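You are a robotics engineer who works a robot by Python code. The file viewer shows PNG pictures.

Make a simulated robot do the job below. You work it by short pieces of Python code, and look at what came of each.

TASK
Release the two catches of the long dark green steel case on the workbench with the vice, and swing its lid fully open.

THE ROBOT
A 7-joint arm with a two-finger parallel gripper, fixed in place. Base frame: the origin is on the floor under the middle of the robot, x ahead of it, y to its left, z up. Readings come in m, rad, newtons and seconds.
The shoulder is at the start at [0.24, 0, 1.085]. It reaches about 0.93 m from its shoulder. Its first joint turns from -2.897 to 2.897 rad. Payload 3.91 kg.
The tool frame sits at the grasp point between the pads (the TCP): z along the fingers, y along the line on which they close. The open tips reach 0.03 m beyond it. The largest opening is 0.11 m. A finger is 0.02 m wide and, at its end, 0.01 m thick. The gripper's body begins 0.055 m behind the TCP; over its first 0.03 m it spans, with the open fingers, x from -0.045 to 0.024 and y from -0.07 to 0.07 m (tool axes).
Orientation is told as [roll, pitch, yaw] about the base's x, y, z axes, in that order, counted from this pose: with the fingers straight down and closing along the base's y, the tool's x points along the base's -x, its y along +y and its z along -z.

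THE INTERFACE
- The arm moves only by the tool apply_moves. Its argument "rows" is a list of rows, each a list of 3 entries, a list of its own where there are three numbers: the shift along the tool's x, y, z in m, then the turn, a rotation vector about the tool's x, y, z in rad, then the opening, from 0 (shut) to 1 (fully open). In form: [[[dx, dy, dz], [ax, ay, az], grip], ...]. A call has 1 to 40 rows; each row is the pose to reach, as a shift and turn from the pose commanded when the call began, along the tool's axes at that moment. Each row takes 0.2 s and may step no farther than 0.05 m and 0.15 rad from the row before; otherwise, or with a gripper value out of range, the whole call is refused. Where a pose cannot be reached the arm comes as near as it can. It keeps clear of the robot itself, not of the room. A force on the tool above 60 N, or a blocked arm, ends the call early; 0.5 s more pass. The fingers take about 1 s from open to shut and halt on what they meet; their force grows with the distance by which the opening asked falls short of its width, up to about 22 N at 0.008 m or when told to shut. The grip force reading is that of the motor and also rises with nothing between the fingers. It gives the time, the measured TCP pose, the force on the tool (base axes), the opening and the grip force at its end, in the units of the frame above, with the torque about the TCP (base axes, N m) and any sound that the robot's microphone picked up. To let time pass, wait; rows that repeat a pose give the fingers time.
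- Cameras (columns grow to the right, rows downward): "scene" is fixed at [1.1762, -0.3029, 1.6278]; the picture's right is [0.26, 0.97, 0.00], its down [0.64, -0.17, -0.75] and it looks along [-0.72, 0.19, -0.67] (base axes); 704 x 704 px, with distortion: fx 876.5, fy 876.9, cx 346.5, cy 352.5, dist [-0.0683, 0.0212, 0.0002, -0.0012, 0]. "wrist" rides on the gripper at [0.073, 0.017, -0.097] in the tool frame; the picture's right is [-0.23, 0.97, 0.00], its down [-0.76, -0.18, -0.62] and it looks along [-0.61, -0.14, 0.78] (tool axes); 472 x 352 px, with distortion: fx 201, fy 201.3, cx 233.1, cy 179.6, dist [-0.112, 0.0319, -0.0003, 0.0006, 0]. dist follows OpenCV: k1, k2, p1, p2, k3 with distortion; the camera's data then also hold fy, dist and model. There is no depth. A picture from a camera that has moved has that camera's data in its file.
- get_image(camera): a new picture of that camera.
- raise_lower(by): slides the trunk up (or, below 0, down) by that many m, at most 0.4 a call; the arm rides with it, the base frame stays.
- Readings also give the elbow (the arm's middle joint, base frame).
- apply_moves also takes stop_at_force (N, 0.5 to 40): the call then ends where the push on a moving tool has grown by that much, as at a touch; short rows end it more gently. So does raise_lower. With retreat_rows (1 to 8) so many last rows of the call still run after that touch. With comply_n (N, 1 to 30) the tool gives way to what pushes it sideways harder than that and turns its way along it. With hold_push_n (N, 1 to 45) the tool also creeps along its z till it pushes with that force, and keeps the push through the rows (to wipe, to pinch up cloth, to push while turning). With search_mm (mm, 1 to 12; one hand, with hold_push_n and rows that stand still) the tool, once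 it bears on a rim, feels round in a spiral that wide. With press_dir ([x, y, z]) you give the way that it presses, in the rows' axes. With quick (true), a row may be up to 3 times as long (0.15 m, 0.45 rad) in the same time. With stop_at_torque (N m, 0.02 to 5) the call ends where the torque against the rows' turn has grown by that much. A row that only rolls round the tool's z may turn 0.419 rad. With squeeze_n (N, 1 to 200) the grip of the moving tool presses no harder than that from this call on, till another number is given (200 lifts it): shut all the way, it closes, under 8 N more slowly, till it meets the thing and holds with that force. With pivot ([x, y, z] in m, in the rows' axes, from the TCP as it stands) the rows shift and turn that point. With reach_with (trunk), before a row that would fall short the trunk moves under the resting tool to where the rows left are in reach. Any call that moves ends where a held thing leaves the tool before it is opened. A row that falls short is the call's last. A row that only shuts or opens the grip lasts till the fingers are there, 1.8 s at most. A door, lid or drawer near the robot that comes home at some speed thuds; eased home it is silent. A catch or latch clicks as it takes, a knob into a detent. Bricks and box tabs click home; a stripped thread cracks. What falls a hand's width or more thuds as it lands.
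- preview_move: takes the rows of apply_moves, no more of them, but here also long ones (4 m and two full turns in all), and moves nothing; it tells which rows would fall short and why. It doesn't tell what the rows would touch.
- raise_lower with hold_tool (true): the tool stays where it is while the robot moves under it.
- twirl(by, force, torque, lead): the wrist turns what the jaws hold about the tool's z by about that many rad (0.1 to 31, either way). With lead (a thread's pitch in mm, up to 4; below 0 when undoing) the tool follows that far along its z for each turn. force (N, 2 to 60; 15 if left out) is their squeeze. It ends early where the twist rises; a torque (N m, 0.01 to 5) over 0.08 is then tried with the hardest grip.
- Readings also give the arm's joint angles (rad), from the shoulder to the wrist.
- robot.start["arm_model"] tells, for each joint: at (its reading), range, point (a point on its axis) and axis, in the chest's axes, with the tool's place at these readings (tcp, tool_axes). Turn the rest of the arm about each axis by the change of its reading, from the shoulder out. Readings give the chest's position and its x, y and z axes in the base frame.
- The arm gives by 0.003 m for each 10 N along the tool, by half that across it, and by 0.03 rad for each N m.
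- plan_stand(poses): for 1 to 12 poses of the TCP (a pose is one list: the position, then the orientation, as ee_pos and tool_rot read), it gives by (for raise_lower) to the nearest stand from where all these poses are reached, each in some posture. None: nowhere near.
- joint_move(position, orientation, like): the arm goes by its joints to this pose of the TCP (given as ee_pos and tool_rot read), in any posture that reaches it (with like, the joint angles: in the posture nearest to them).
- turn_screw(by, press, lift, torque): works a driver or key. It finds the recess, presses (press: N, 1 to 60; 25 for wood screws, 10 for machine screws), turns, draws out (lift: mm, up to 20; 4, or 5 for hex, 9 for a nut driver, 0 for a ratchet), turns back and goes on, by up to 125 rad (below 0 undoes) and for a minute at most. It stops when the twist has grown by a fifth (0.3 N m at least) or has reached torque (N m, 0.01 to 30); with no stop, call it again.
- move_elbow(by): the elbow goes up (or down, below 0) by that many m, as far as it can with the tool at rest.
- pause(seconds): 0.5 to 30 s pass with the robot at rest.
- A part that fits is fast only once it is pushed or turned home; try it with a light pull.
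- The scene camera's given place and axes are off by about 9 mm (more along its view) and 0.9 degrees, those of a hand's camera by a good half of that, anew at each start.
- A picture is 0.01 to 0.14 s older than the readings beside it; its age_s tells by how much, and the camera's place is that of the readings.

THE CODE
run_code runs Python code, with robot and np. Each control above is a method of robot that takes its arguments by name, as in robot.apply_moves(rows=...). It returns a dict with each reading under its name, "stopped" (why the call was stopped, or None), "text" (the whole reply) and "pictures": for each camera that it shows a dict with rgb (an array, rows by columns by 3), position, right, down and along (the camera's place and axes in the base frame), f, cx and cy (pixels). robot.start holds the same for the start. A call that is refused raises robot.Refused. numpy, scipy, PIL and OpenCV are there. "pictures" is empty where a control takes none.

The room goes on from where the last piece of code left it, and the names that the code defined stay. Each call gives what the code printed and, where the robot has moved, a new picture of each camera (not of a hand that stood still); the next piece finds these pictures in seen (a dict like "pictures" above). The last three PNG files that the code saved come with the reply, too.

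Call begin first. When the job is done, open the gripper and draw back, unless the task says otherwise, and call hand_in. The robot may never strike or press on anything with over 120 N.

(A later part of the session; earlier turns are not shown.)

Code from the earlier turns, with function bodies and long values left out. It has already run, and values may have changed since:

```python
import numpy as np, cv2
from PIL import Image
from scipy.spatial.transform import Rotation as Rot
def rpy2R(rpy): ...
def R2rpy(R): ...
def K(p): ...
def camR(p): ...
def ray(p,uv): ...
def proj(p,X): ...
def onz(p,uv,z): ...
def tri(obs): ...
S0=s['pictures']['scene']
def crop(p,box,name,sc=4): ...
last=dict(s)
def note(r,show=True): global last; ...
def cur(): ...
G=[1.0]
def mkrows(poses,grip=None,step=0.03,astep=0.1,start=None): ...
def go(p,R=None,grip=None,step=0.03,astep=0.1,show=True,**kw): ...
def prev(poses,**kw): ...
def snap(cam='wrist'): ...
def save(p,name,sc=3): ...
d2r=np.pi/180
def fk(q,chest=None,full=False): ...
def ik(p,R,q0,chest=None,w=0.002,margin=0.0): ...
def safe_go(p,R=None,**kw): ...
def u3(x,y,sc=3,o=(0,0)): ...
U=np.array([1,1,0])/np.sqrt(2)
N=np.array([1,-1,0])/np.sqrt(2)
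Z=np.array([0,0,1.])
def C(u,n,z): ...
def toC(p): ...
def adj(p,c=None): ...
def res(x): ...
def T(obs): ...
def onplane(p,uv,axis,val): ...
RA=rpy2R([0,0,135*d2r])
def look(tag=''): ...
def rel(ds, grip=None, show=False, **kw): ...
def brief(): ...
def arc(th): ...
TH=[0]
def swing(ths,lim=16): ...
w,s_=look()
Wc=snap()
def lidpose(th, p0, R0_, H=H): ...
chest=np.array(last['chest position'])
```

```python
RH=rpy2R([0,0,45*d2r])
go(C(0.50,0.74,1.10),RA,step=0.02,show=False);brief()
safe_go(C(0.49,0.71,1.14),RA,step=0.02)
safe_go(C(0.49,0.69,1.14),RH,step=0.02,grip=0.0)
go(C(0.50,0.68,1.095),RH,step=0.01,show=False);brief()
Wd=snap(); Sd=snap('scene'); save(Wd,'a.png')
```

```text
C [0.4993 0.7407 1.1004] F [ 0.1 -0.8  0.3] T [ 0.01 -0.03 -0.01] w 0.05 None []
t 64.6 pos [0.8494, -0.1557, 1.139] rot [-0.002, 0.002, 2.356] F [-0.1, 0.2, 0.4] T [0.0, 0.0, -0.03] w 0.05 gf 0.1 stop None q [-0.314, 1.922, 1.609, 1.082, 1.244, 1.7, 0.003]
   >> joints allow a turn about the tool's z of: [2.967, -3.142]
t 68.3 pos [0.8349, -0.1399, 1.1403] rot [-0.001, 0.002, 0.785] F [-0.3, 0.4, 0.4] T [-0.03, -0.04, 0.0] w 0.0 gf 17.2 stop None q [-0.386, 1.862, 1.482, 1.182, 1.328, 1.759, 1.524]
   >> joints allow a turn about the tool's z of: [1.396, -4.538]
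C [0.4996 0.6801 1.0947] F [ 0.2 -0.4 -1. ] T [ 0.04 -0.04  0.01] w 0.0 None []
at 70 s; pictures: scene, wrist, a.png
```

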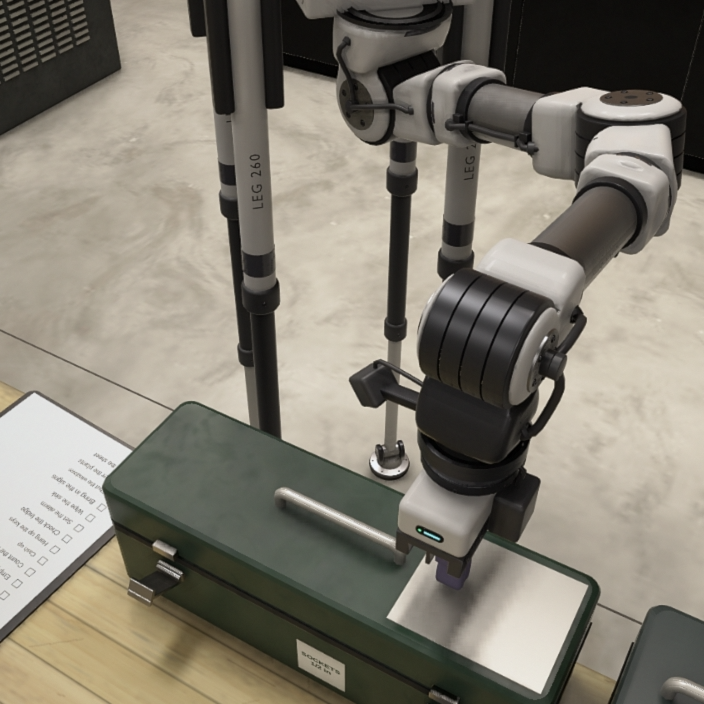

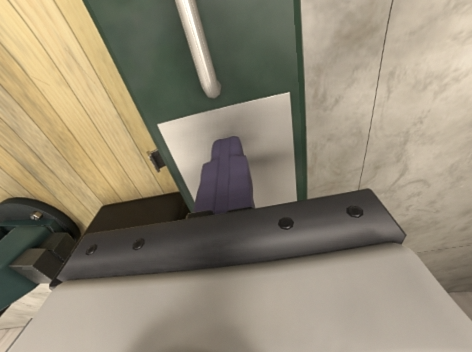

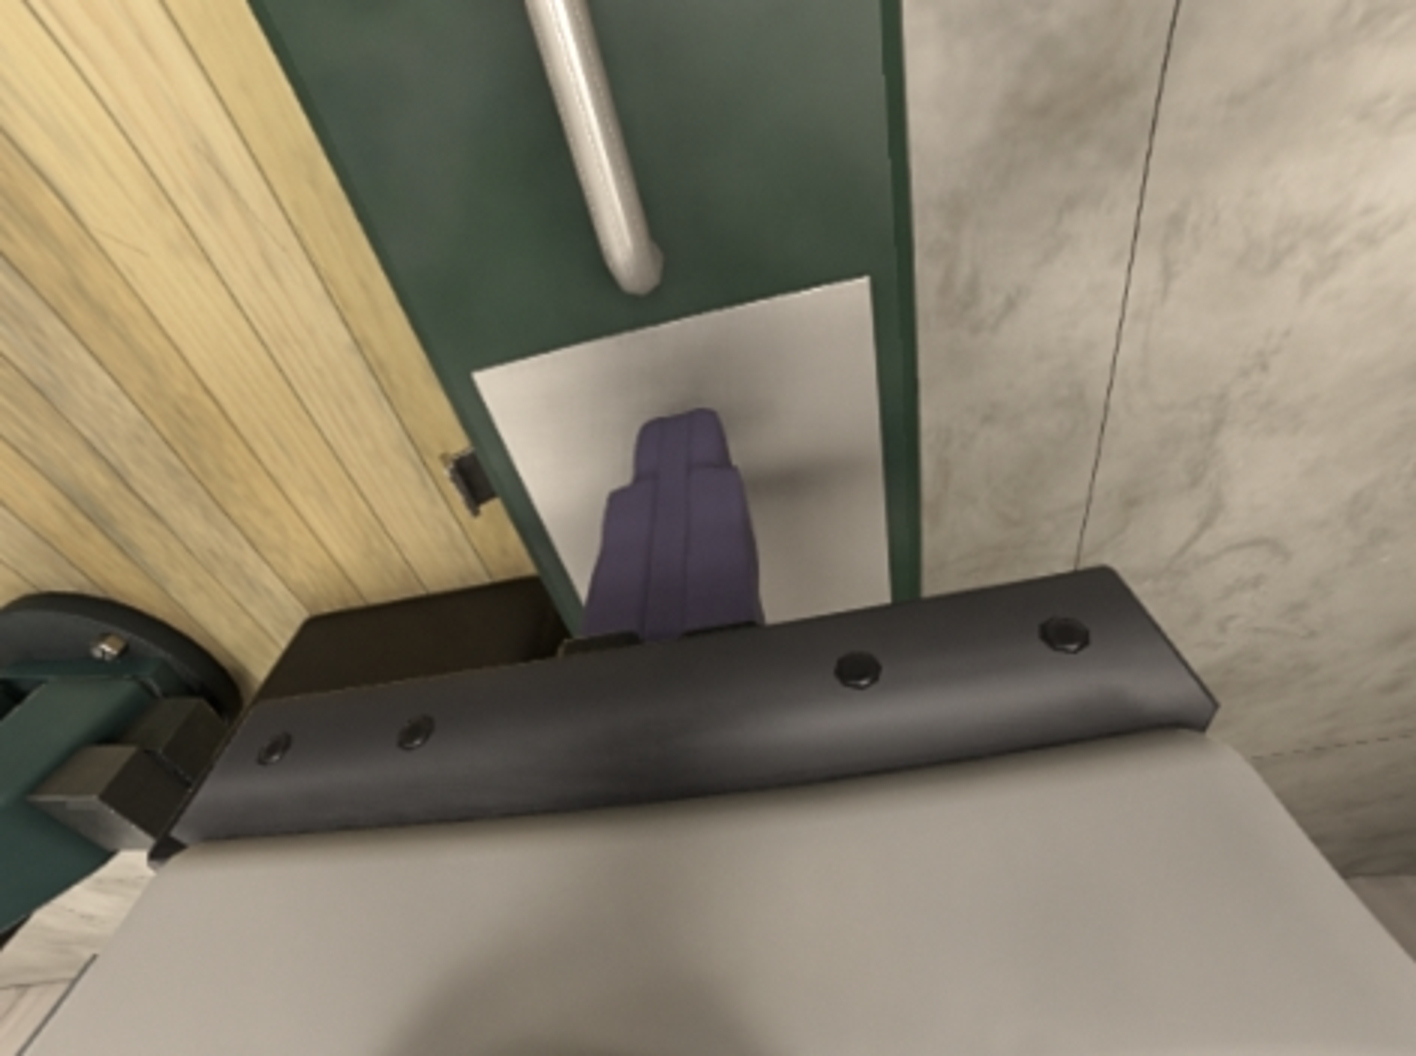

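```python
go(C(0.50,0.68,1.074),RH,step=0.002,stop_at_force=2,show=False);brief()
note(robot.pause(seconds=0.5),False);brief()
if last['force'][2]<8:
    rel([C(-0.002,0,0),C(-0.004,0,0),C(-0.006,0,0)])
    rel([C(0,0,0.005),C(0,0,0.015)])
Se=snap('scene');We=snap()
a=Sd['rgb'][480:704,370:620];b=Se['rgb'][480:704,370:620]
Image.fromarray(np.hstack([a,b])).resize((1500,672),Image.BICUBIC).save('a.png')
```

```text
C [0.498  0.6807 1.0851] F [-0.7  0.6 -0.4] T [0.04 0.05 0.01] w 0.0 stopped in row 8: the force on the tool changed by as much as was asked; the commanded pose now lies on the row's line, as far along as the tool got ["stopped in row 8: the force on the tool changed by as much as was asked; the commanded pose now lies on the row's line, as far along as the tool got"]
C [0.4981 0.6808 1.0851] F [-0.1 -1.   0.9] T [-0.05  0.01 -0.01] w 0.0 None ['mean force: [-0.47, -0.21, -0.04]']
C [0.4929 0.6805 1.0849] F [ 1.1  1.1 -0.5] T [-0.03  0.01 -0.02] w 0.0 None []
C [0.4912 0.6807 1.1005] F [ 0.1 -0.7  0.2] T [-0.05 -0.04  0.02] w 0.0 None []
at 74 s; pictures: scene, wrist, a.png
```

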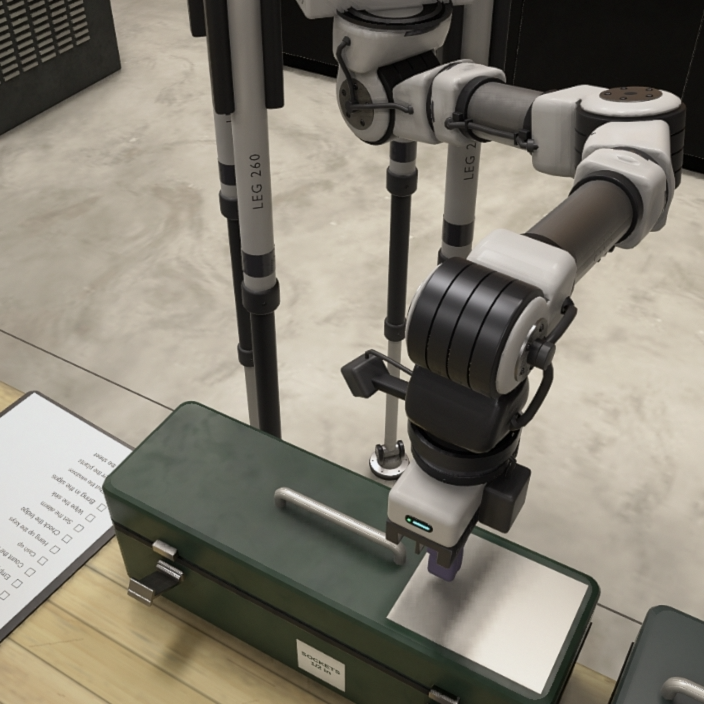

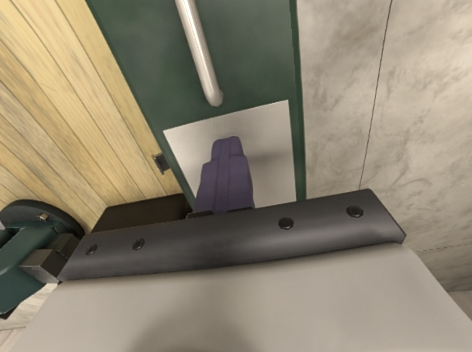

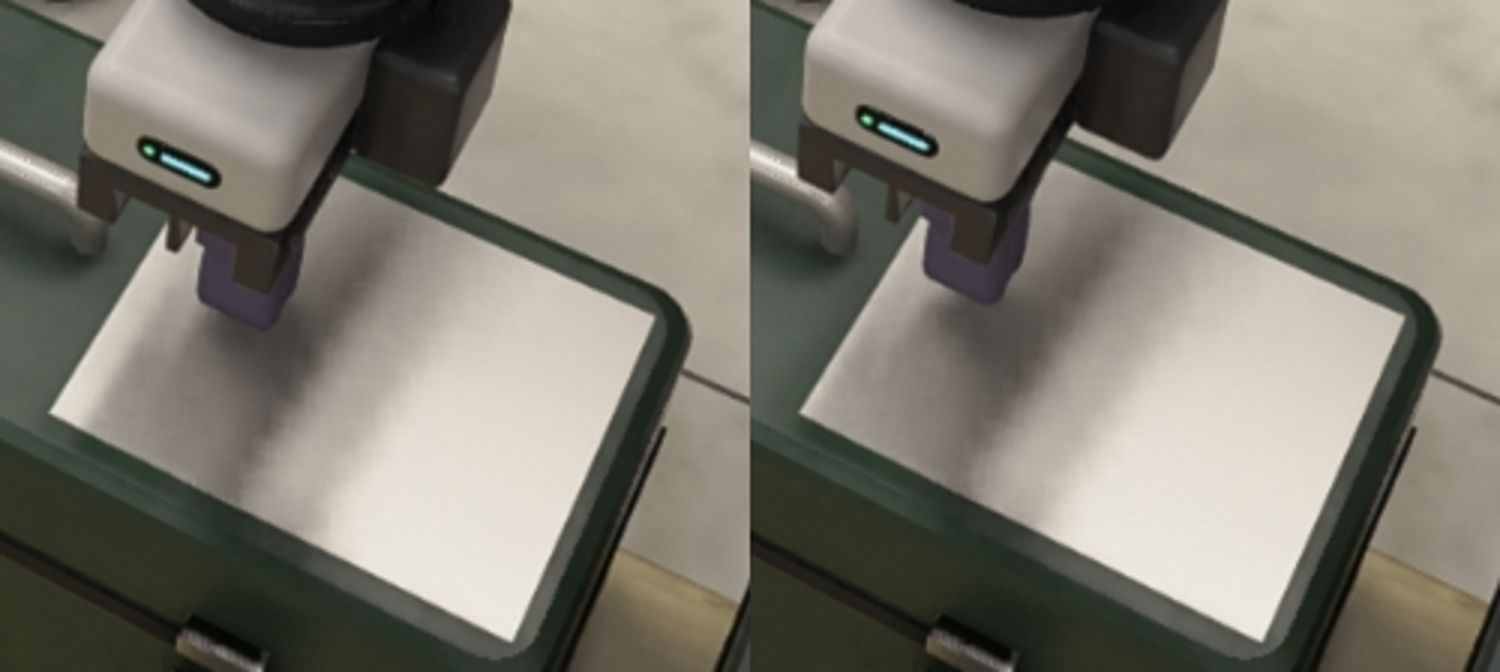

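```python
go(C(0.505,0.68,1.088),RH,step=0.005,show=False);brief()
go(C(0.505,0.68,1.074),RH,step=0.001,stop_at_force=3.5,show=False);brief()
note(robot.pause(seconds=0.5),False);brief()
if last['force'][2]<8:
    rel([C(-0.002,0,0),C(-0.004,0,0),C(-0.006,0,0)])
    rel([C(0,0,0.005),C(0,0,0.015)])
Se=snap('scene');We=snap()
a=Sd['rgb'][480:704,370:620];b=Se['rgb'][480:704,370:620]
Image.fromarray(np.hstack([a,b])).resize((1500,672),Image.BICUBIC).save('a.png')
```

```text
C [0.506  0.6794 1.0864] F [-0.2  0.2  0.2] T [-0.01  0.   -0.01] w 0.0 None []
C [0.5067 0.68   1.0848] F [ 0.2 -0.4 -0.7] T [0.02 0.01 0.  ] w 0.0 stopped in row 6: the force on the tool changed by as much as was asked; the commanded pose now lies on the row's line, as far along as the tool got ["stopped in row 6: the force on the tool changed by as much as was asked; the commanded pose now lies on the row's line, as far along as the tool got"]
C [0.5071 0.6797 1.0848] F [ 0.1 -0.8  0.1] T [ 0.   -0.01 -0.02] w 0.0 None ['mean force: [0.19, 0.18, 0.1]']
C [0.4994 0.6798 1.085 ] F [ 0.6 -0.3 -0.1] T [-0.01  0.01 -0.02] w 0.0 None []
C [0.5    0.6799 1.0997] F [-0.3 -0.1 -0.2] T [0.   0.   0.03] w 0.0 None []
at 79 s; pictures: scene, wrist, a.png
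```

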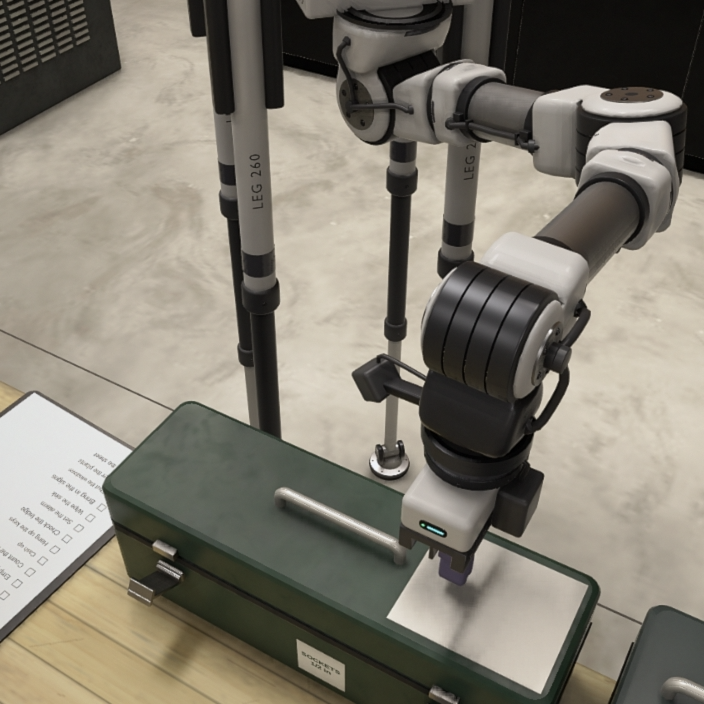

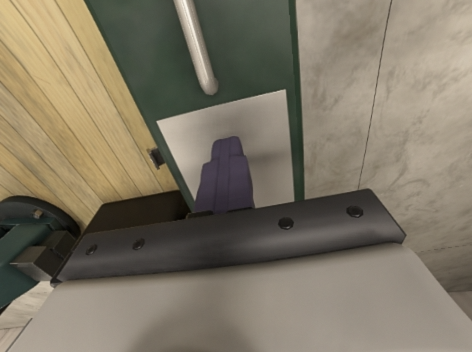

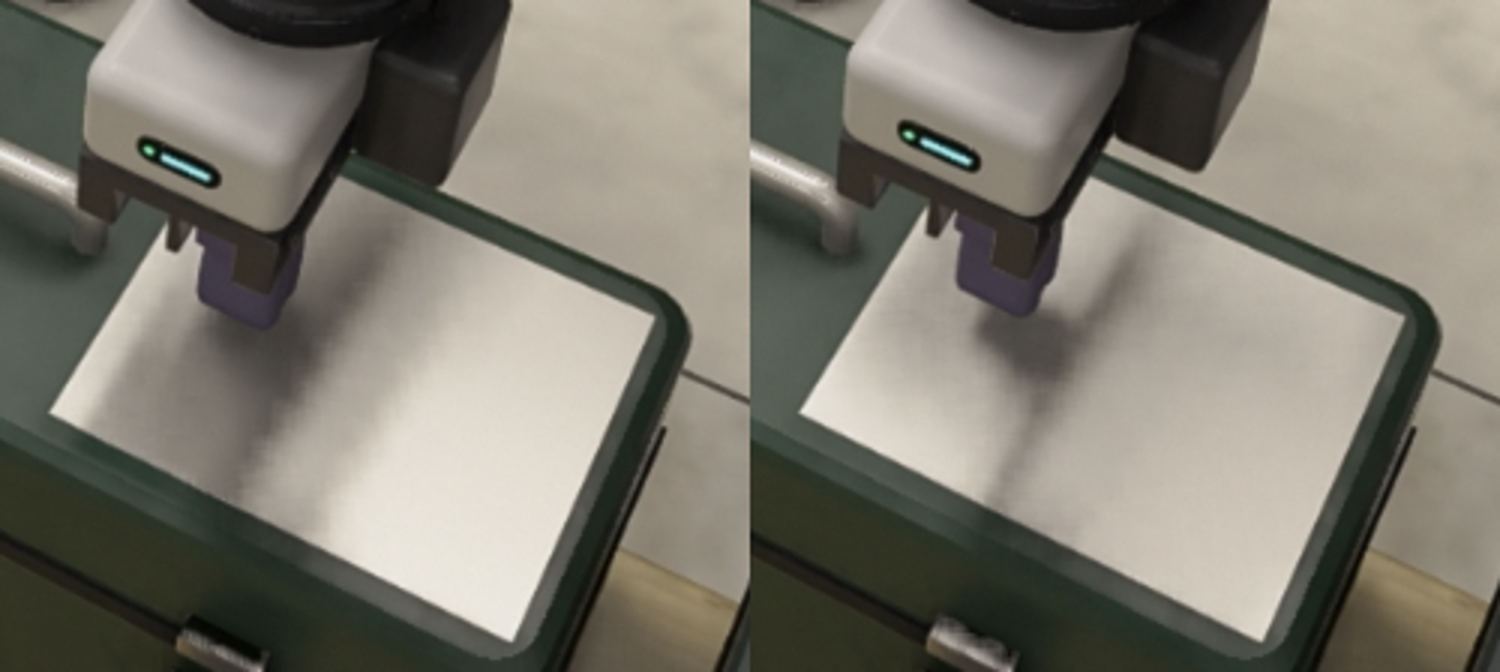

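```python
go(C(0.505,0.68,1.087),RH,step=0.005,show=False);brief()
def mf():
    import re
    m=re.search(r'mean force: \[(.*?)\]',last['text']); return np.array([float(x) for x in m.group(1).split(',')])
for i in range(8):
    d=C(0,0,-0.0008); rel([d,d,d,d])
    if last['force'][2]>2.5: break
rel([C(-0.002,0,0),C(-0.004,0,0),C(-0.006,0,0)])
rel([C(0,0,0.005),C(0,0,0.018)])
Se=snap('scene');We=snap()
a=Sd['rgb'][480:704,370:620];b=Se['rgb'][480:704,370:620]
Image.fromarray(np.hstack([a,b])).resize((1500,672),Image.BICUBIC).save('a.png')
```

```text
C [0.505  0.6801 1.0872] F [-0.2 -0.2 -0.4] T [ 0.01 -0.01  0.03] w 0.0 None []
C [0.5051 0.6799 1.087 ] F [ 0.2 -0.1 -0.1] T [-0.04  0.02  0.02] w 0.0 None ['mean force: [0.3, -0.27, -0.26]']
C [0.5047 0.6807 1.0857] F [-0.4 -0.7 -0.1] T [-0.    0.03 -0.01] w 0.0 None ['mean force: [0.13, -0.04, -0.06]']
C [0.5057 0.68   1.0851] F [ 0.  -0.4 -0.9] T [-0.01  0.   -0.01] w 0.0 None ['mean force: [0.39, -0.07, 0.2]']
C [0.5056 0.6801 1.0848] F [0.3 0.6 2.3] T [-0.02 -0.04  0.01] w 0.0 None ['mean force: [0.26, -0.19, 1.51]']
C [0.5057 0.68   1.0848] F [0.6 0.8 4.6] T [-0.03 -0.03  0.  ] w 0.0 None ['mean force: [0.87, -0.08, 4.37]']
C [0.5013 0.6795 1.0844] F [ 4.7 -1.   4.5] T [0.03 0.14 0.01] w 0.0 None []
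C [0.4996 0.6797 1.1014] F [-0.2  0.1 -0.9] T [ 0.01 -0.01 -0.01] w 0.0 None []
at 86 s; pictures: scene, wrist, a.png
```

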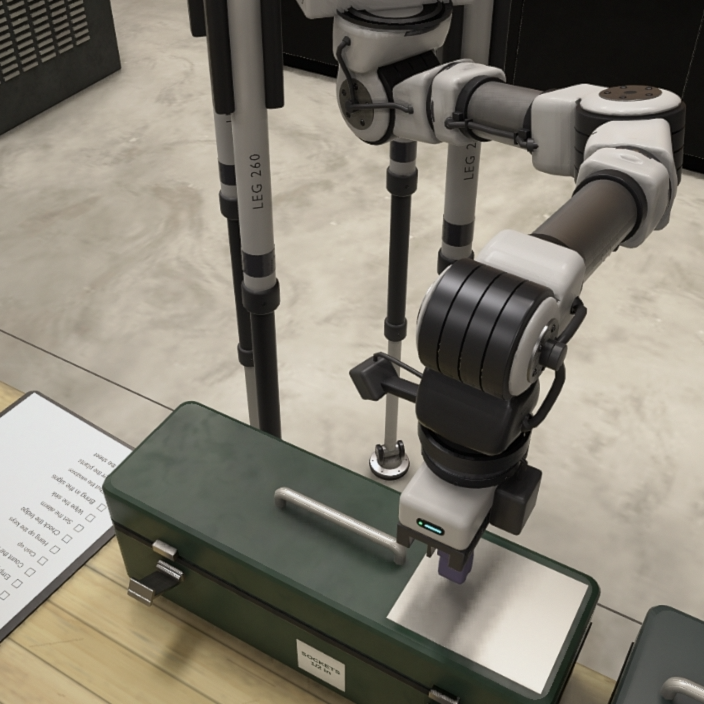

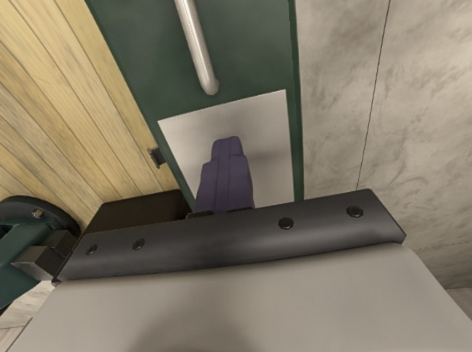

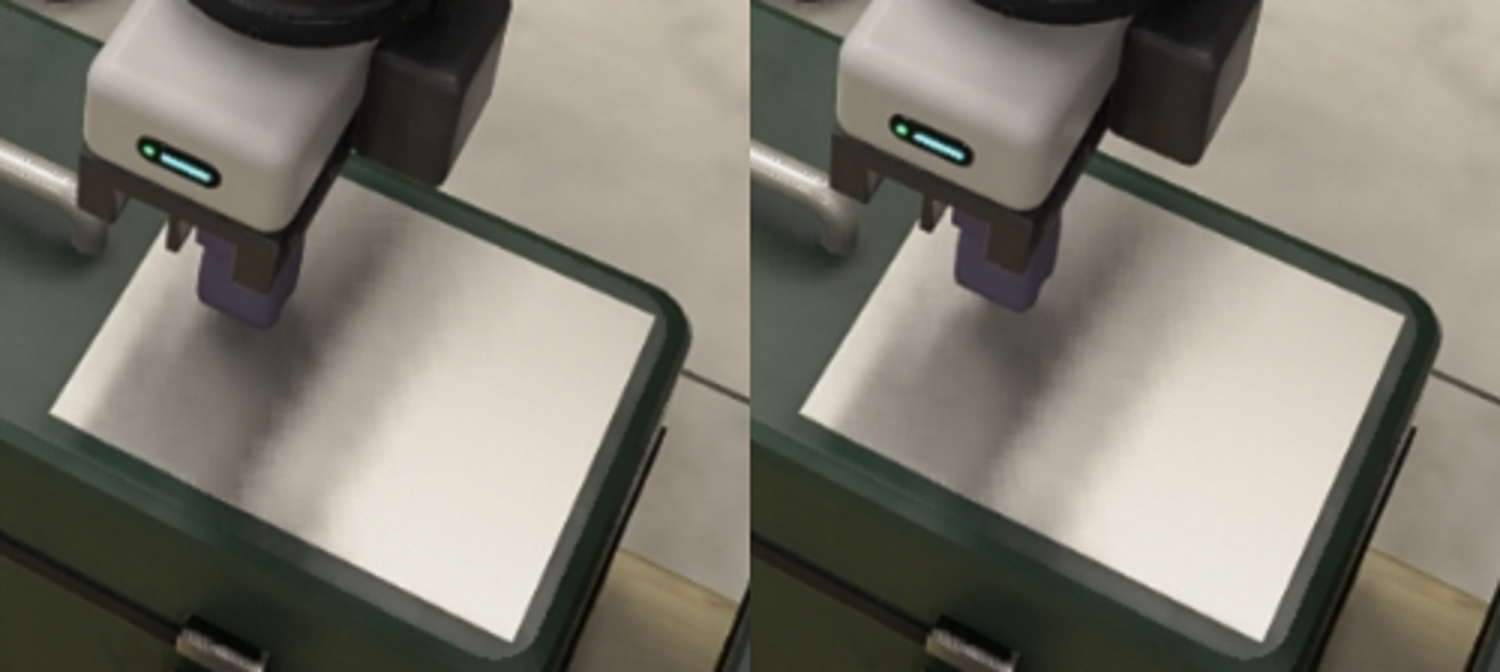

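```python
print('seam',onplane(S0,u3(500,1180,2),1,0.743),onplane(S0,u3(760,1315,2),1,0.743))
go(C(0.50,0.68,1.135),RH,step=0.02,show=False)
go(C(0.40,0.68,1.135),RH,step=0.02,grip=0.35,show=False)
go(C(0.40,0.68,1.115),RH,step=0.01,show=False);brief()
Wf=snap();save(Wf,'a.png')
H=np.array([0.6145,1.012])
pg=C(0.40,0.68,1.088)
for end in (90,100,110,120,130):
    poses=[(pg,RH)]+[lidpose(th,pg,RH,H) for th in range(5,end+1,5)]
    print(end,end=' ');prev(poses)
```

```text
seam [0.3558 0.743  1.0117] [0.4741 0.743  1.0138]
C [0.4005 0.6778 1.1143] F [0.1 0.4 0.4] T [-0.    0.03  0.  ] w 0.0381 None []
90 every row is in reach
100 every row is in reach
110 every row is in reach
120 every row is in reach
130 every row is in reach
at 89 s; pictures: scene, wrist, a.png
```

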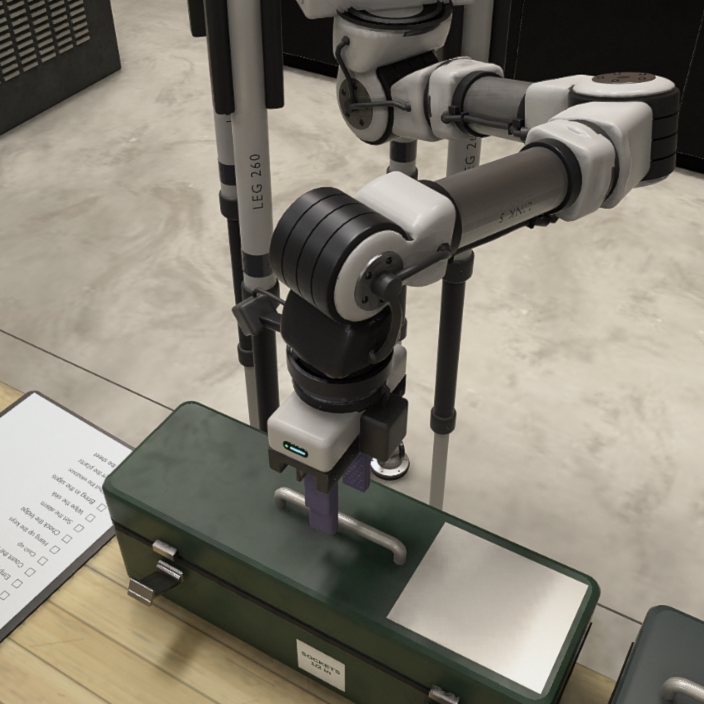

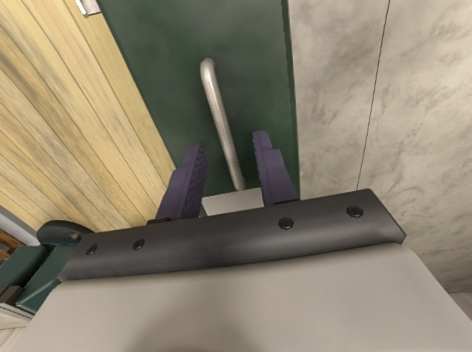

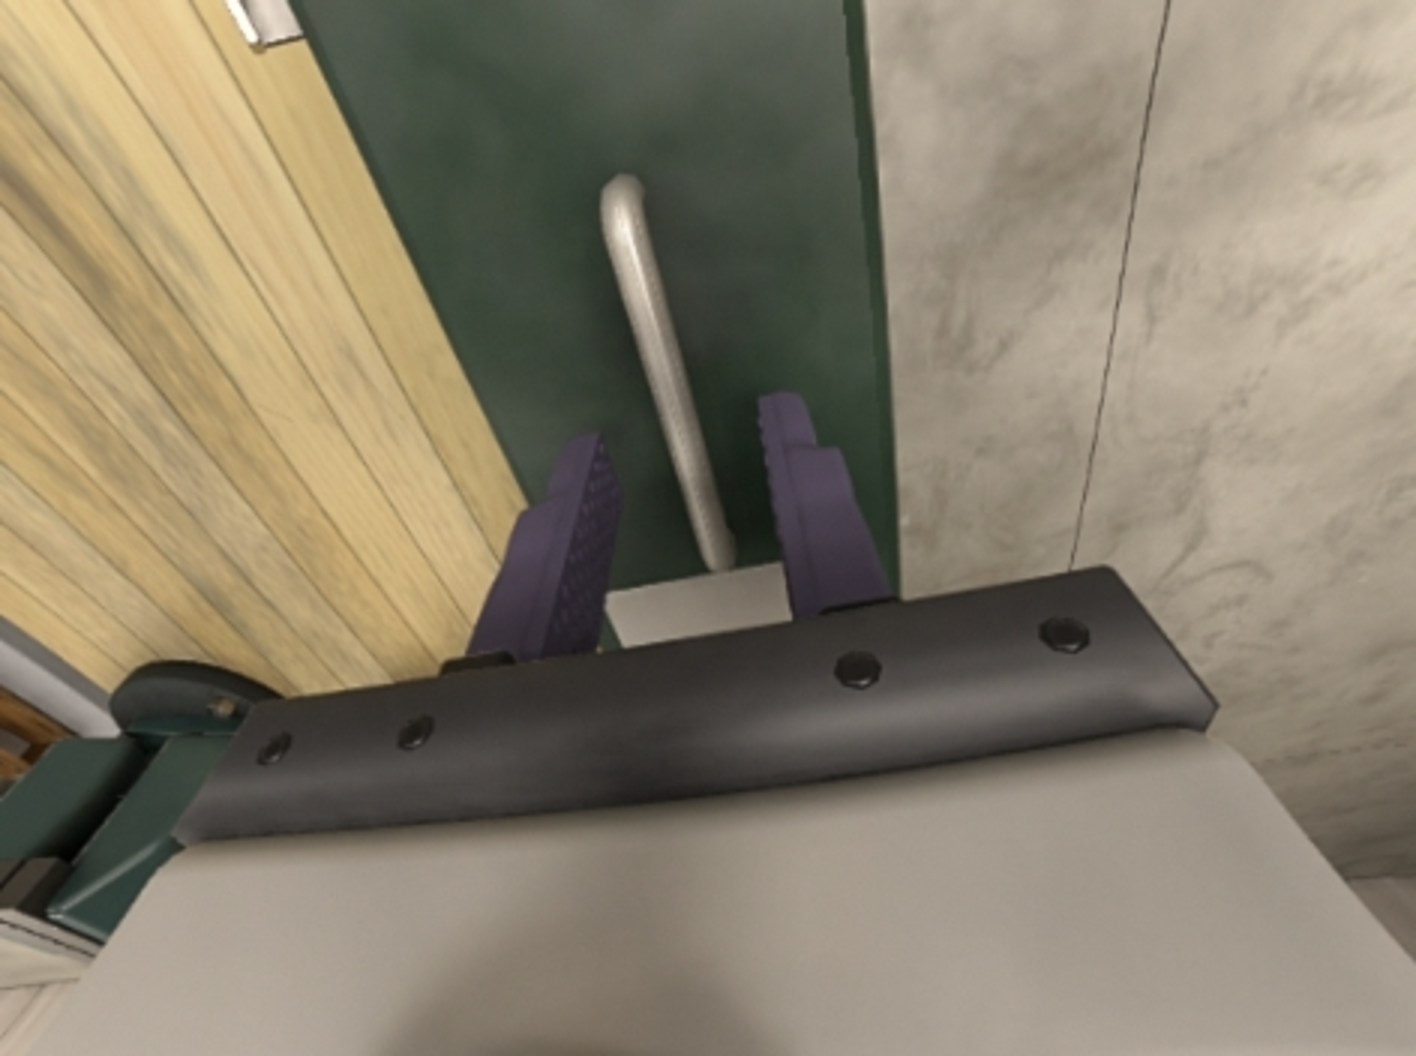

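```python
go(C(0.40,0.680,1.088),RH,step=0.004,stop_at_force=5,show=False);brief()
rel([[0,0,0]]*4,grip=0.0,squeeze_n=200)
note(robot.pause(seconds=0.5),False);brief();print(last['grip_force'])
CMD=list(cur()); ANG=[0.0]; H=np.array([0.6145,1.014]); HIST=[]
def lidstep(dth,corr=np.zeros(3),n=3,hold=2,**kw):
    p0,Rs=CMD
    rows=[]
    for i in range(1,n+1):
        p,R=lidpose(dth*i/n,p0,Rs,H); p=p+corr*i/n
        rows.append([(Rs.T@(p-p0)).tolist(),Rot.from_matrix(Rs.T@R).as_rotvec().tolist(),G[0]])
    rows+= [rows[-1]]*hold
    r=note(robot.apply_moves(rows=rows,**kw),False)
    CMD[0],CMD[1]=p,R; ANG[0]+=dth
    return report()
def report():
    try: F=mf()
    except Exception: F=np.array(last['force'])
    p,R=cur(); b=p+R[:,2]*0.018      # bar centre
    rad=b-C(b@U,H[0],H[1]); rr=np.linalg.norm(rad); rad/=rr; tan=np.cross(np.cross(N,Z),rad)
    ex=[l for l in last['text'].split('\n') if not any(l.startswith(k) for k in ['time','ee_pos','tool_rot','force:','ft_torque','gripper_width','grip_force','joint angles','elbow','trunk travel','chest','joints allow','mean force'])]
    print('ang %.0f'%ANG[0],'C',toC(p),'r %.4f'%rr,'Fu %.1f Frad %.1f Ftan %.1f'%(F@U,F@rad,F@tan),'Fn %.1f Fz %.1f'%(F@N,F[2]),'T',np.round(toC(np.array(last['ft_torque'])),2),'w',last['gripper_width'],last['stopped'],ex)
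    HIST.append((ANG[0],toC(p),toC(F)))
    return F,rad,tan
F,rad,tan=report()
if 0.006<last['gripper_width']<0.02:
    for dth in (2,3,5,5):
        corr=(F@rad)*rad/8000+(F@U)*U/10000
        F,rad,tan=lidstep(dth,corr)
        if np.linalg.norm(F)>18 or last['stopped']: break
```

```text
C [0.3996 0.6802 1.0903] F [ 0.2  0.5 -0.2] T [ 0.08 -0.01 -0.01] w 0.0381 None []
C [0.3996 0.6806 1.0903] F [0.8 1.8 0.8] T [-0.02  0.04  0.07] w 0.0098 None ['mean force: [0.56, -0.68, 0.11]']
C [0.3996 0.6806 1.0903] F [0.4 1.6 0.4] T [-0.04 -0.    0.05] w 0.0098 None ['mean force: [1.31, -1.6, 0.1]']
22.1
ang 0 C [0.3996 0.6806 1.0903] r 0.0881 Fu -0.2 Frad 1.6 Ftan -1.3 Fn 2.1 Fz 0.1 T [-0.04 -0.    0.05] w 0.0098 None []
ang 2 C [0.4006 0.6789 1.091 ] r 0.0877 Fu -1.5 Frad 1.9 Ftan -3.2 Fn 3.6 Fz -1.1 T [0.01 0.06 0.24] w 0.0098 None []
ang 5 C [0.3999 0.6751 1.0961] r 0.0894 Fu -0.4 Frad 1.9 Ftan -4.3 Fn 4.4 Fz -1.6 T [-0.13 -0.01  0.26] w 0.0098 None []
ang 10 C [0.3994 0.6679 1.1001] r 0.0887 Fu -0.8 Frad -1.6 Ftan -3.6 Fn 1.8 Fz -3.6 T [-0.06 -0.04  0.24] w 0.0098 None []
ang 15 C [0.3993 0.659  1.1036] r 0.0873 Fu 0.8 Frad -1.3 Ftan -3.4 Fn 2.1 Fz -3.0 T [-0.03  0.01  0.28] w 0.0098 None []
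at 98 s; pictures: scene, wrist
```

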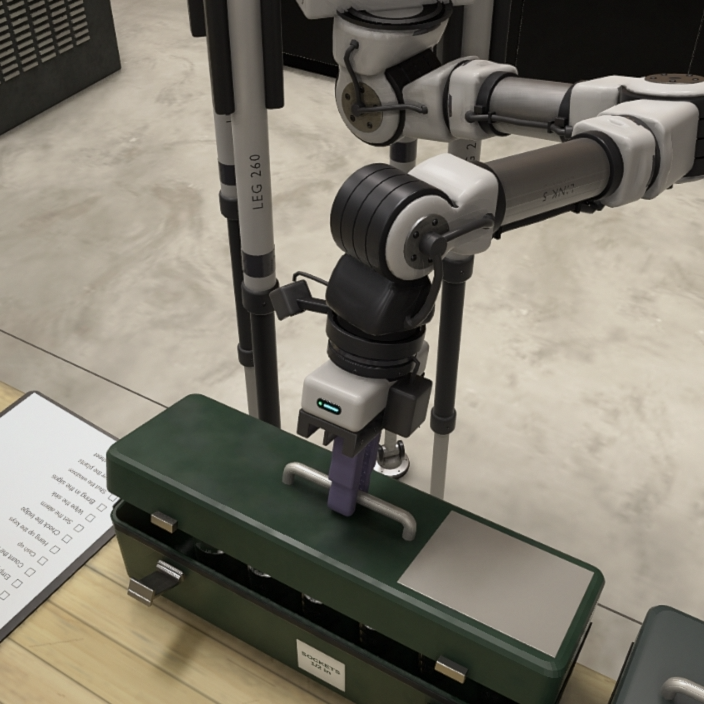

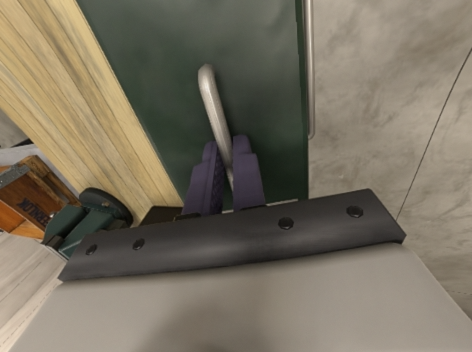

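```python
def run(steps,lim=10):
    global F,rad,tan
    for dth in steps:
        corr=(F@rad)*rad/8000+(F@U)*U/10000
        F,rad,tan=lidstep(dth,corr)
        if np.linalg.norm(F)>lim or last['stopped'] or last['gripper_width']<0.006: break
run([5]*9)
print(last['joint angles'],last['elbow'])
```

```text
ang 20 C [0.3992 0.6508 1.1063] r 0.0865 Fu 2.7 Frad -1.6 Ftan -3.2 Fn 2.0 Fz -3.0 T [-0.07  0.08  0.19] w 0.0098 None []
ang 25 C [0.3997 0.643  1.1091] r 0.0866 Fu -0.4 Frad -1.3 Ftan -2.1 Fn 1.4 Fz -2.1 T [-0.02  0.04  0.19] w 0.0098 None []
ang 30 C [0.3997 0.634  1.1117] r 0.0869 Fu -1.0 Frad -1.4 Ftan -2.3 Fn 1.7 Fz -2.1 T [-0.03 -0.03  0.15] w 0.0098 None []
ang 35 C [0.3993 0.6242 1.1123] r 0.0860 Fu -2.7 Frad -0.3 Ftan -2.0 Fn 1.9 Fz -0.8 T [-0.02 -0.02  0.08] w 0.0098 None []
ang 40 C [0.3991 0.6157 1.1139] r 0.0870 Fu -2.2 Frad -0.2 Ftan -1.9 Fn 1.9 Fz -0.5 T [-0.1  -0.14  0.01] w 0.0098 None []
ang 45 C [0.3993 0.6082 1.1129] r 0.0863 Fu -2.3 Frad -1.8 Ftan -1.9 Fn 1.7 Fz -1.9 T [-0.02  0.04  0.01] w 0.0098 None []
ang 50 C [0.3999 0.6003 1.1113] r 0.0856 Fu -1.6 Frad -2.2 Ftan -0.5 Fn 0.5 Fz -2.1 T [0.08 0.   0.01] w 0.0098 None []
ang 55 C [0.4006 0.5909 1.1103] r 0.0864 Fu -1.0 Frad -3.6 Ftan -1.0 Fn 1.3 Fz -3.5 T [ 0.02 -0.04  0.05] w 0.0098 None []
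ang 60 C [0.3999 0.5817 1.1074] r 0.0861 Fu -0.0 Frad -1.2 Ftan -1.1 Fn 1.3 Fz -1.0 T [-0.02 -0.01  0.  ] w 0.0098 None []
[-1.147, 1.414, 1.351, 2.382, 2.012, 0.897, 1.016] [0.4158, 0.311, 1.1143]
at 108 s; pictures: scene, wrist
```

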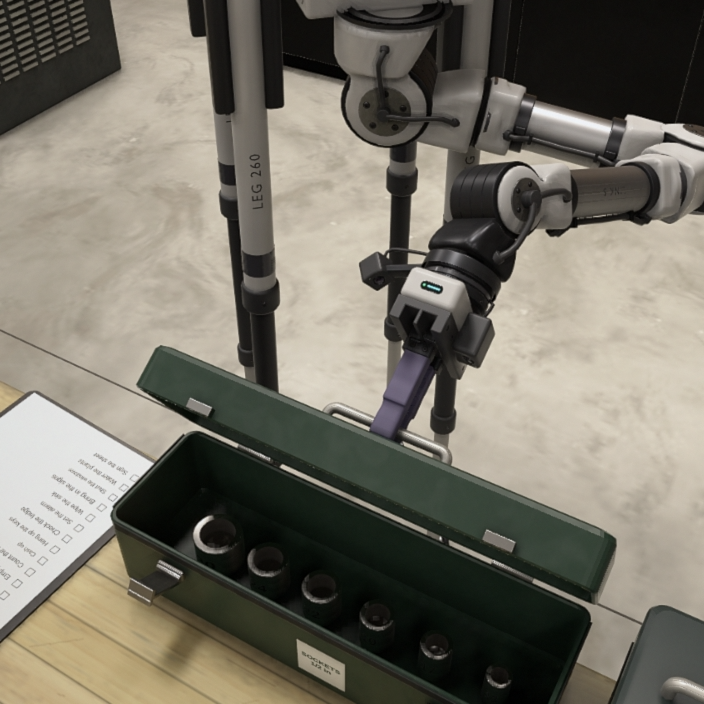

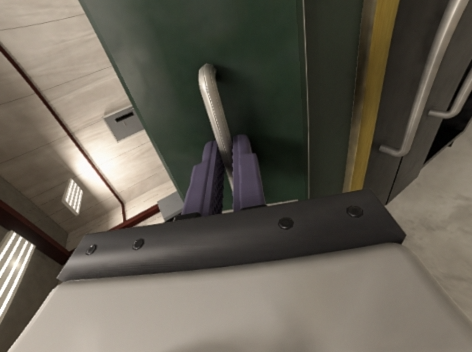

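```python
run([5]*5+[3,2],lim=6)
print(last['joint angles'],last['elbow'])
```

```text
ang 65 C [0.4012 0.5729 1.1033] r 0.0855 Fu 1.4 Frad 0.9 Ftan -1.0 Fn 0.7 Fz 1.1 T [-0.08  0.02  0.01] w 0.0098 None []
ang 70 C [0.3992 0.5674 1.0995] r 0.0848 Fu 1.7 Frad -0.5 Ftan 0.6 Fn -0.4 Fz -0.6 T [ 0.03 -0.01 -0.03] w 0.0098 None []
ang 75 C [0.3992 0.5588 1.0951] r 0.0855 Fu -2.0 Frad -1.3 Ftan -0.5 Fn 1.0 Fz -0.9 T [-0.05 -0.05 -0.04] w 0.0098 None []
ang 80 C [0.3995 0.5508 1.0898] r 0.0859 Fu -1.3 Frad -1.6 Ftan 0.9 Fn 0.1 Fz -1.9 T [ 0.04 -0.04  0.03] w 0.0098 None []
ang 85 C [0.4002 0.5455 1.0845] r 0.0857 Fu 0.4 Frad -1.2 Ftan 0.9 Fn -0.0 Fz -1.4 T [0.   0.04 0.06] w 0.0098 None []
ang 88 C [0.3997 0.5412 1.0806] r 0.0861 Fu 1.5 Frad -1.6 Ftan 1.1 Fn 0.2 Fz -1.9 T [0.06 0.03 0.11] w 0.0098 None []
ang 90 C [0.3998 0.539  1.077 ] r 0.0853 Fu -1.9 Frad 0.9 Ftan 1.4 Fn -1.6 Fz -0.3 T [0.   0.   0.13] w 0.0098 None []
[-1.534, 0.998, 1.716, 2.496, 2.377, 0.393, 1.255] [0.2855, 0.2996, 0.9647]
at 115 s; pictures: scene, wrist
```

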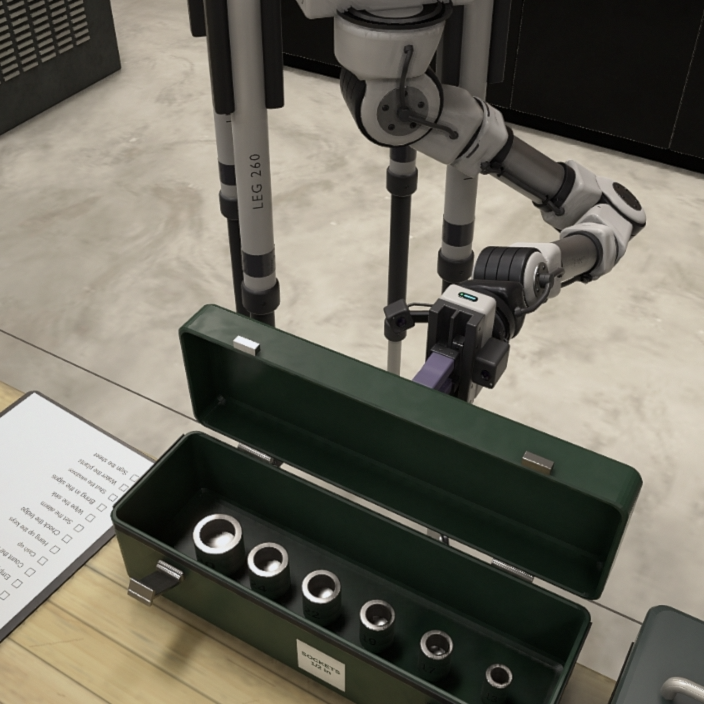

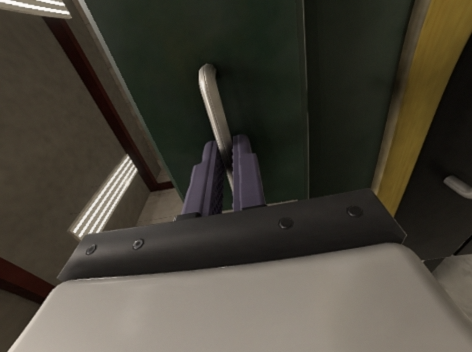

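```python
def creep(n,dth=1.0):
    global F,rad,tan
    for i in range(n):
        corr=(F@rad)*rad/10000+(F@U)*U/12000
        F,rad,tan=lidstep(dth,corr,n=1,hold=4)
        if F@tan<-1.5 or np.linalg.norm(F)>7 or last['stopped'] or last['gripper_width']<0.006: break
creep(18)
print(last['joint angles'],last['elbow'])
```

```text
ang 91 C [0.3989 0.5374 1.0759] r 0.0858 Fu -0.6 Frad 1.6 Ftan 1.8 Fn -2.4 Fz -0.1 T [-0.01 -0.01  0.16] w 0.0098 None []
ang 92 C [0.4004 0.5359 1.0736] r 0.0854 Fu 1.4 Frad 1.2 Ftan 1.4 Fn -1.9 Fz -0.1 T [ 0.    0.   -0.11] w 0.0098 None []
ang 93 C [0.3989 0.5361 1.073 ] r 0.0850 Fu -1.4 Frad -2.7 Ftan 1.2 Fn 1.0 Fz -2.7 T [ 0.09  0.02 -0.21] w 0.0098 None []
ang 94 C [0.3994 0.5349 1.0727] r 0.0859 Fu -0.2 Frad -0.0 Ftan 1.3 Fn -0.9 Fz -1.0 T [ 0.02  0.01 -0.16] w 0.0098 None []
ang 95 C [0.3997 0.5333 1.07  ] r 0.0855 Fu 0.6 Frad 0.1 Ftan 1.5 Fn -1.1 Fz -1.1 T [ 0.02 -0.05  0.17] w 0.0098 None []
ang 96 C [0.3995 0.532  1.0689] r 0.0859 Fu -0.3 Frad 0.0 Ftan 1.3 Fn -0.9 Fz -0.9 T [ 0.02 -0.05 -0.07] w 0.0098 None []
ang 97 C [0.3994 0.5329 1.0676] r 0.0847 Fu -2.8 Frad -1.5 Ftan 1.8 Fn -0.1 Fz -2.3 T [0.04 0.06 0.05] w 0.0098 None []
ang 98 C [0.3992 0.5308 1.0667] r 0.0859 Fu -1.1 Frad -0.0 Ftan 1.5 Fn -1.0 Fz -1.2 T [ 0.01  0.09 -0.16] w 0.0098 None []
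ang 99 C [0.3998 0.5293 1.0655] r 0.0864 Fu -1.2 Frad -1.7 Ftan 1.9 Fn 0.2 Fz -2.5 T [ 0.08  0.04 -0.1 ] w 0.0098 None []
ang 100 C [0.3999 0.5287 1.0633] r 0.0859 Fu -2.2 Frad 0.2 Ftan 2.3 Fn -1.6 Fz -1.7 T [ 0.01 -0.01 -0.08] w 0.0098 None []
ang 101 C [0.3998 0.5282 1.0622] r 0.0859 Fu -0.1 Frad 1.5 Ftan 1.7 Fn -2.2 Fz -0.4 T [-0.04  0.1  -0.09] w 0.0098 None []
ang 102 C [0.3999 0.5268 1.0604] r 0.0861 Fu -0.7 Frad 1.8 Ftan 1.4 Fn -2.3 Fz -0.1 T [-0.05 -0.04  0.12] w 0.0098 None []
ang 103 C [0.4003 0.5267 1.0589] r 0.0856 Fu -0.5 Frad 0.6 Ftan 2.4 Fn -1.9 Fz -1.6 T [ 0.01 -0.    0.16] w 0.0098 None []
ang 104 C [0.3997 0.5257 1.0569] r 0.0856 Fu 0.2 Frad -0.3 Ftan 2.2 Fn -1.0 Fz -2.0 T [0.03 0.01 0.2 ] w 0.0098 None []
ang 105 C [0.4001 0.5255 1.0556] r 0.0851 Fu -0.2 Frad -1.8 Ftan 3.1 Fn -0.2 Fz -3.6 T [ 0.06 -0.03  0.11] w 0.0098 None []
ang 106 C [0.4004 0.525  1.0549] r 0.0855 Fu 0.6 Frad -0.8 Ftan 1.9 Fn -0.4 Fz -2.0 T [-0.06  0.04 -0.11] w 0.0098 None []
ang 107 C [0.3992 0.5245 1.053 ] r 0.0852 Fu -0.1 Frad -0.2 Ftan 0.1 Fn 0.1 Fz -0.2 T [0.08 0.06 0.03] w 0.0098 None []
ang 108 C [0.3992 0.5245 1.0525] r 0.0852 Fu 2.1 Frad 0.3 Ftan -4.6 Fn 2.2 Fz 4.1 T [-0.04  0.01  0.11] w 0.0098 None []
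[-1.682, 0.92, 1.997, 2.391, 2.47, -0.096, 1.403] [0.241, 0.2774, 0.9293]
at 135 s; pictures: scene, wrist
```

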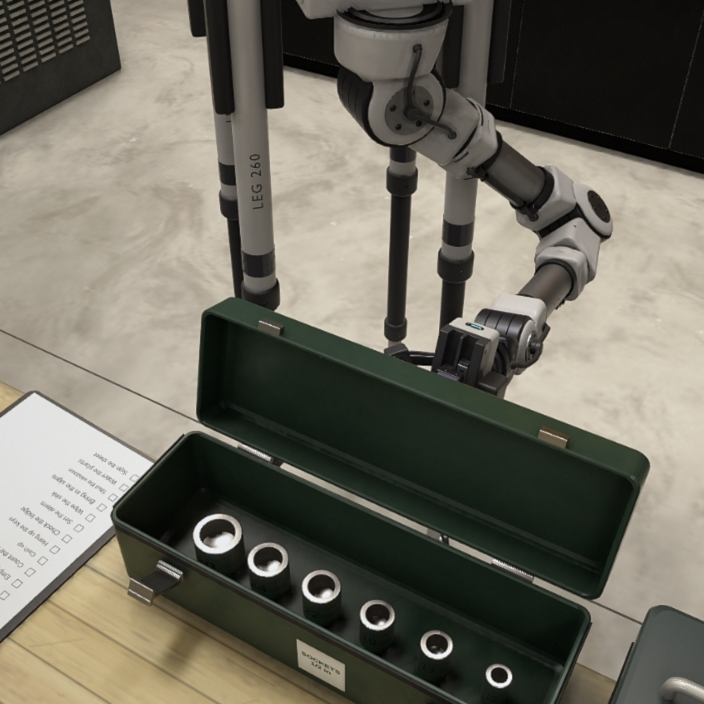

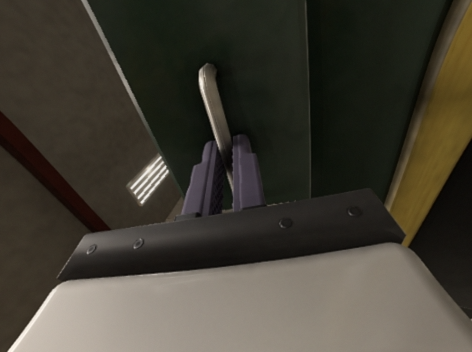

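```python
Sstop=snap('scene')
F,rad,tan=lidstep(-0.8,n=1,hold=4)
rel([[0,0,0]]*4,grip=0.4)
p,R=cur()
prev([(p-R[:,2]*0.05,R)]); prev([(p-R[:,2]*0.05,R),(p-R[:,2]*0.06+0.08*Z,R)])
safe_go(p-R[:,2]*0.05,R,step=0.008)
```

```text
ang 107 C [0.3992 0.5243 1.0528] r 0.0853 Fu 0.7 Frad 0.8 Ftan -2.3 Fn 0.5 Fz 2.4 T [-0.08  0.04  0.03] w 0.0098 None []
C [0.3992 0.5243 1.0529] F [ 0.6  0.2 -0.1] T [-0.01  0.01  0.  ] w 0.0437 None ['mean force: [0.18, -0.02, 0.31]']
every row is in reach
every row is in reach
t 139.6 pos [0.6187, -0.0541, 1.038] rot [-1.87, 0.001, 0.784] F [1.2, -0.3, 0.3] T [0.01, 0.0, -0.01] w 0.0437 gf 0.0 stop None q [-1.812, 1.082, 2.112, 2.438, 2.464, -0.237, 1.381]
   >> joints allow a turn about the tool's z of: [1.92, -4.887]
at 140 s; pictures: scene, wrist
```

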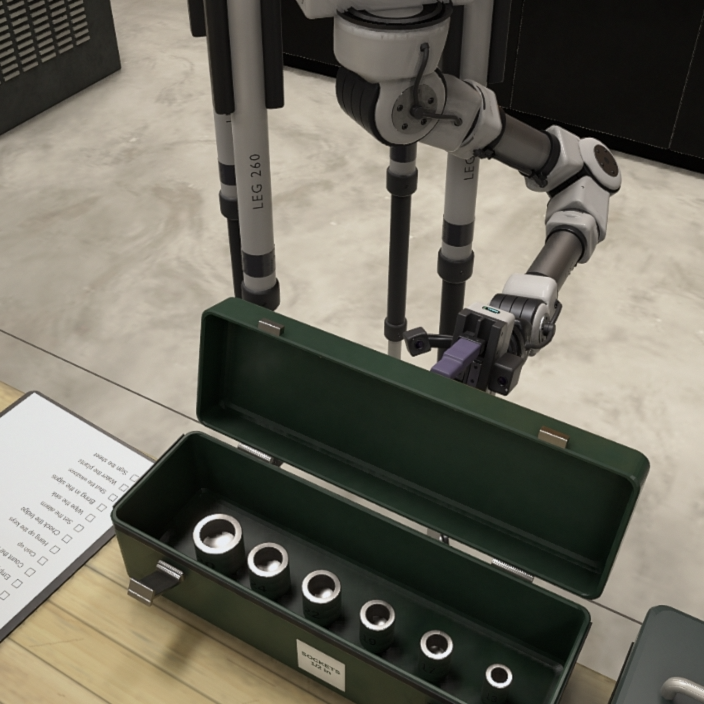

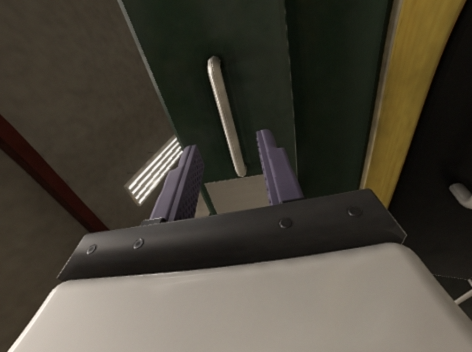

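```python
p,R=cur()
R1=lidpose(95,pg,RH,H)[1];R2=lidpose(60,pg,RH,H)[1]
r=safe_go(C(0.41,0.455,1.12),R1,step=0.015,astep=0.05)
if r is not None: safe_go(C(0.41,0.44,1.22),R2,step=0.015,astep=0.06)
rel([[0,0,0]]*3,grip=1.0)
note(robot.pause(seconds=3),False);brief()
Sf=snap('scene')
Image.fromarray(np.hstack([S0['rgb'][280:],Sf['rgb'][280:]])).save('a.png')
Image.fromarray(((Sstop['rgb'].astype(int)+Sf['rgb'])//2).astype(np.uint8)[280:]).resize((1408,848)).save('b.png')
```

```text
PREVIEW: would fall short: row 3 (row 3: joint 4 at its end (1 is at the shoulder); short by 0.027 m and 0.07 rad; the last pose is in reach with the trunk moved by -0.2 m; with reach_with the robot looks for a place from which the rows are in reach)
C [0.3988 0.4752 1.0372] F [ 0.8 -1.1  0.2] T [0.03 0.04 0.01] w 0.1096 None ['mean force: [-0.11, -0.01, -0.06]']
C [0.3988 0.4752 1.0372] F [ 0.3 -0.4 -0.6] T [-0.01 -0.01  0.01] w 0.1096 None ['mean force: [0.15, -0.13, -0.14]']
at 144 s; pictures: scene, wrist, a.png, b.png
```

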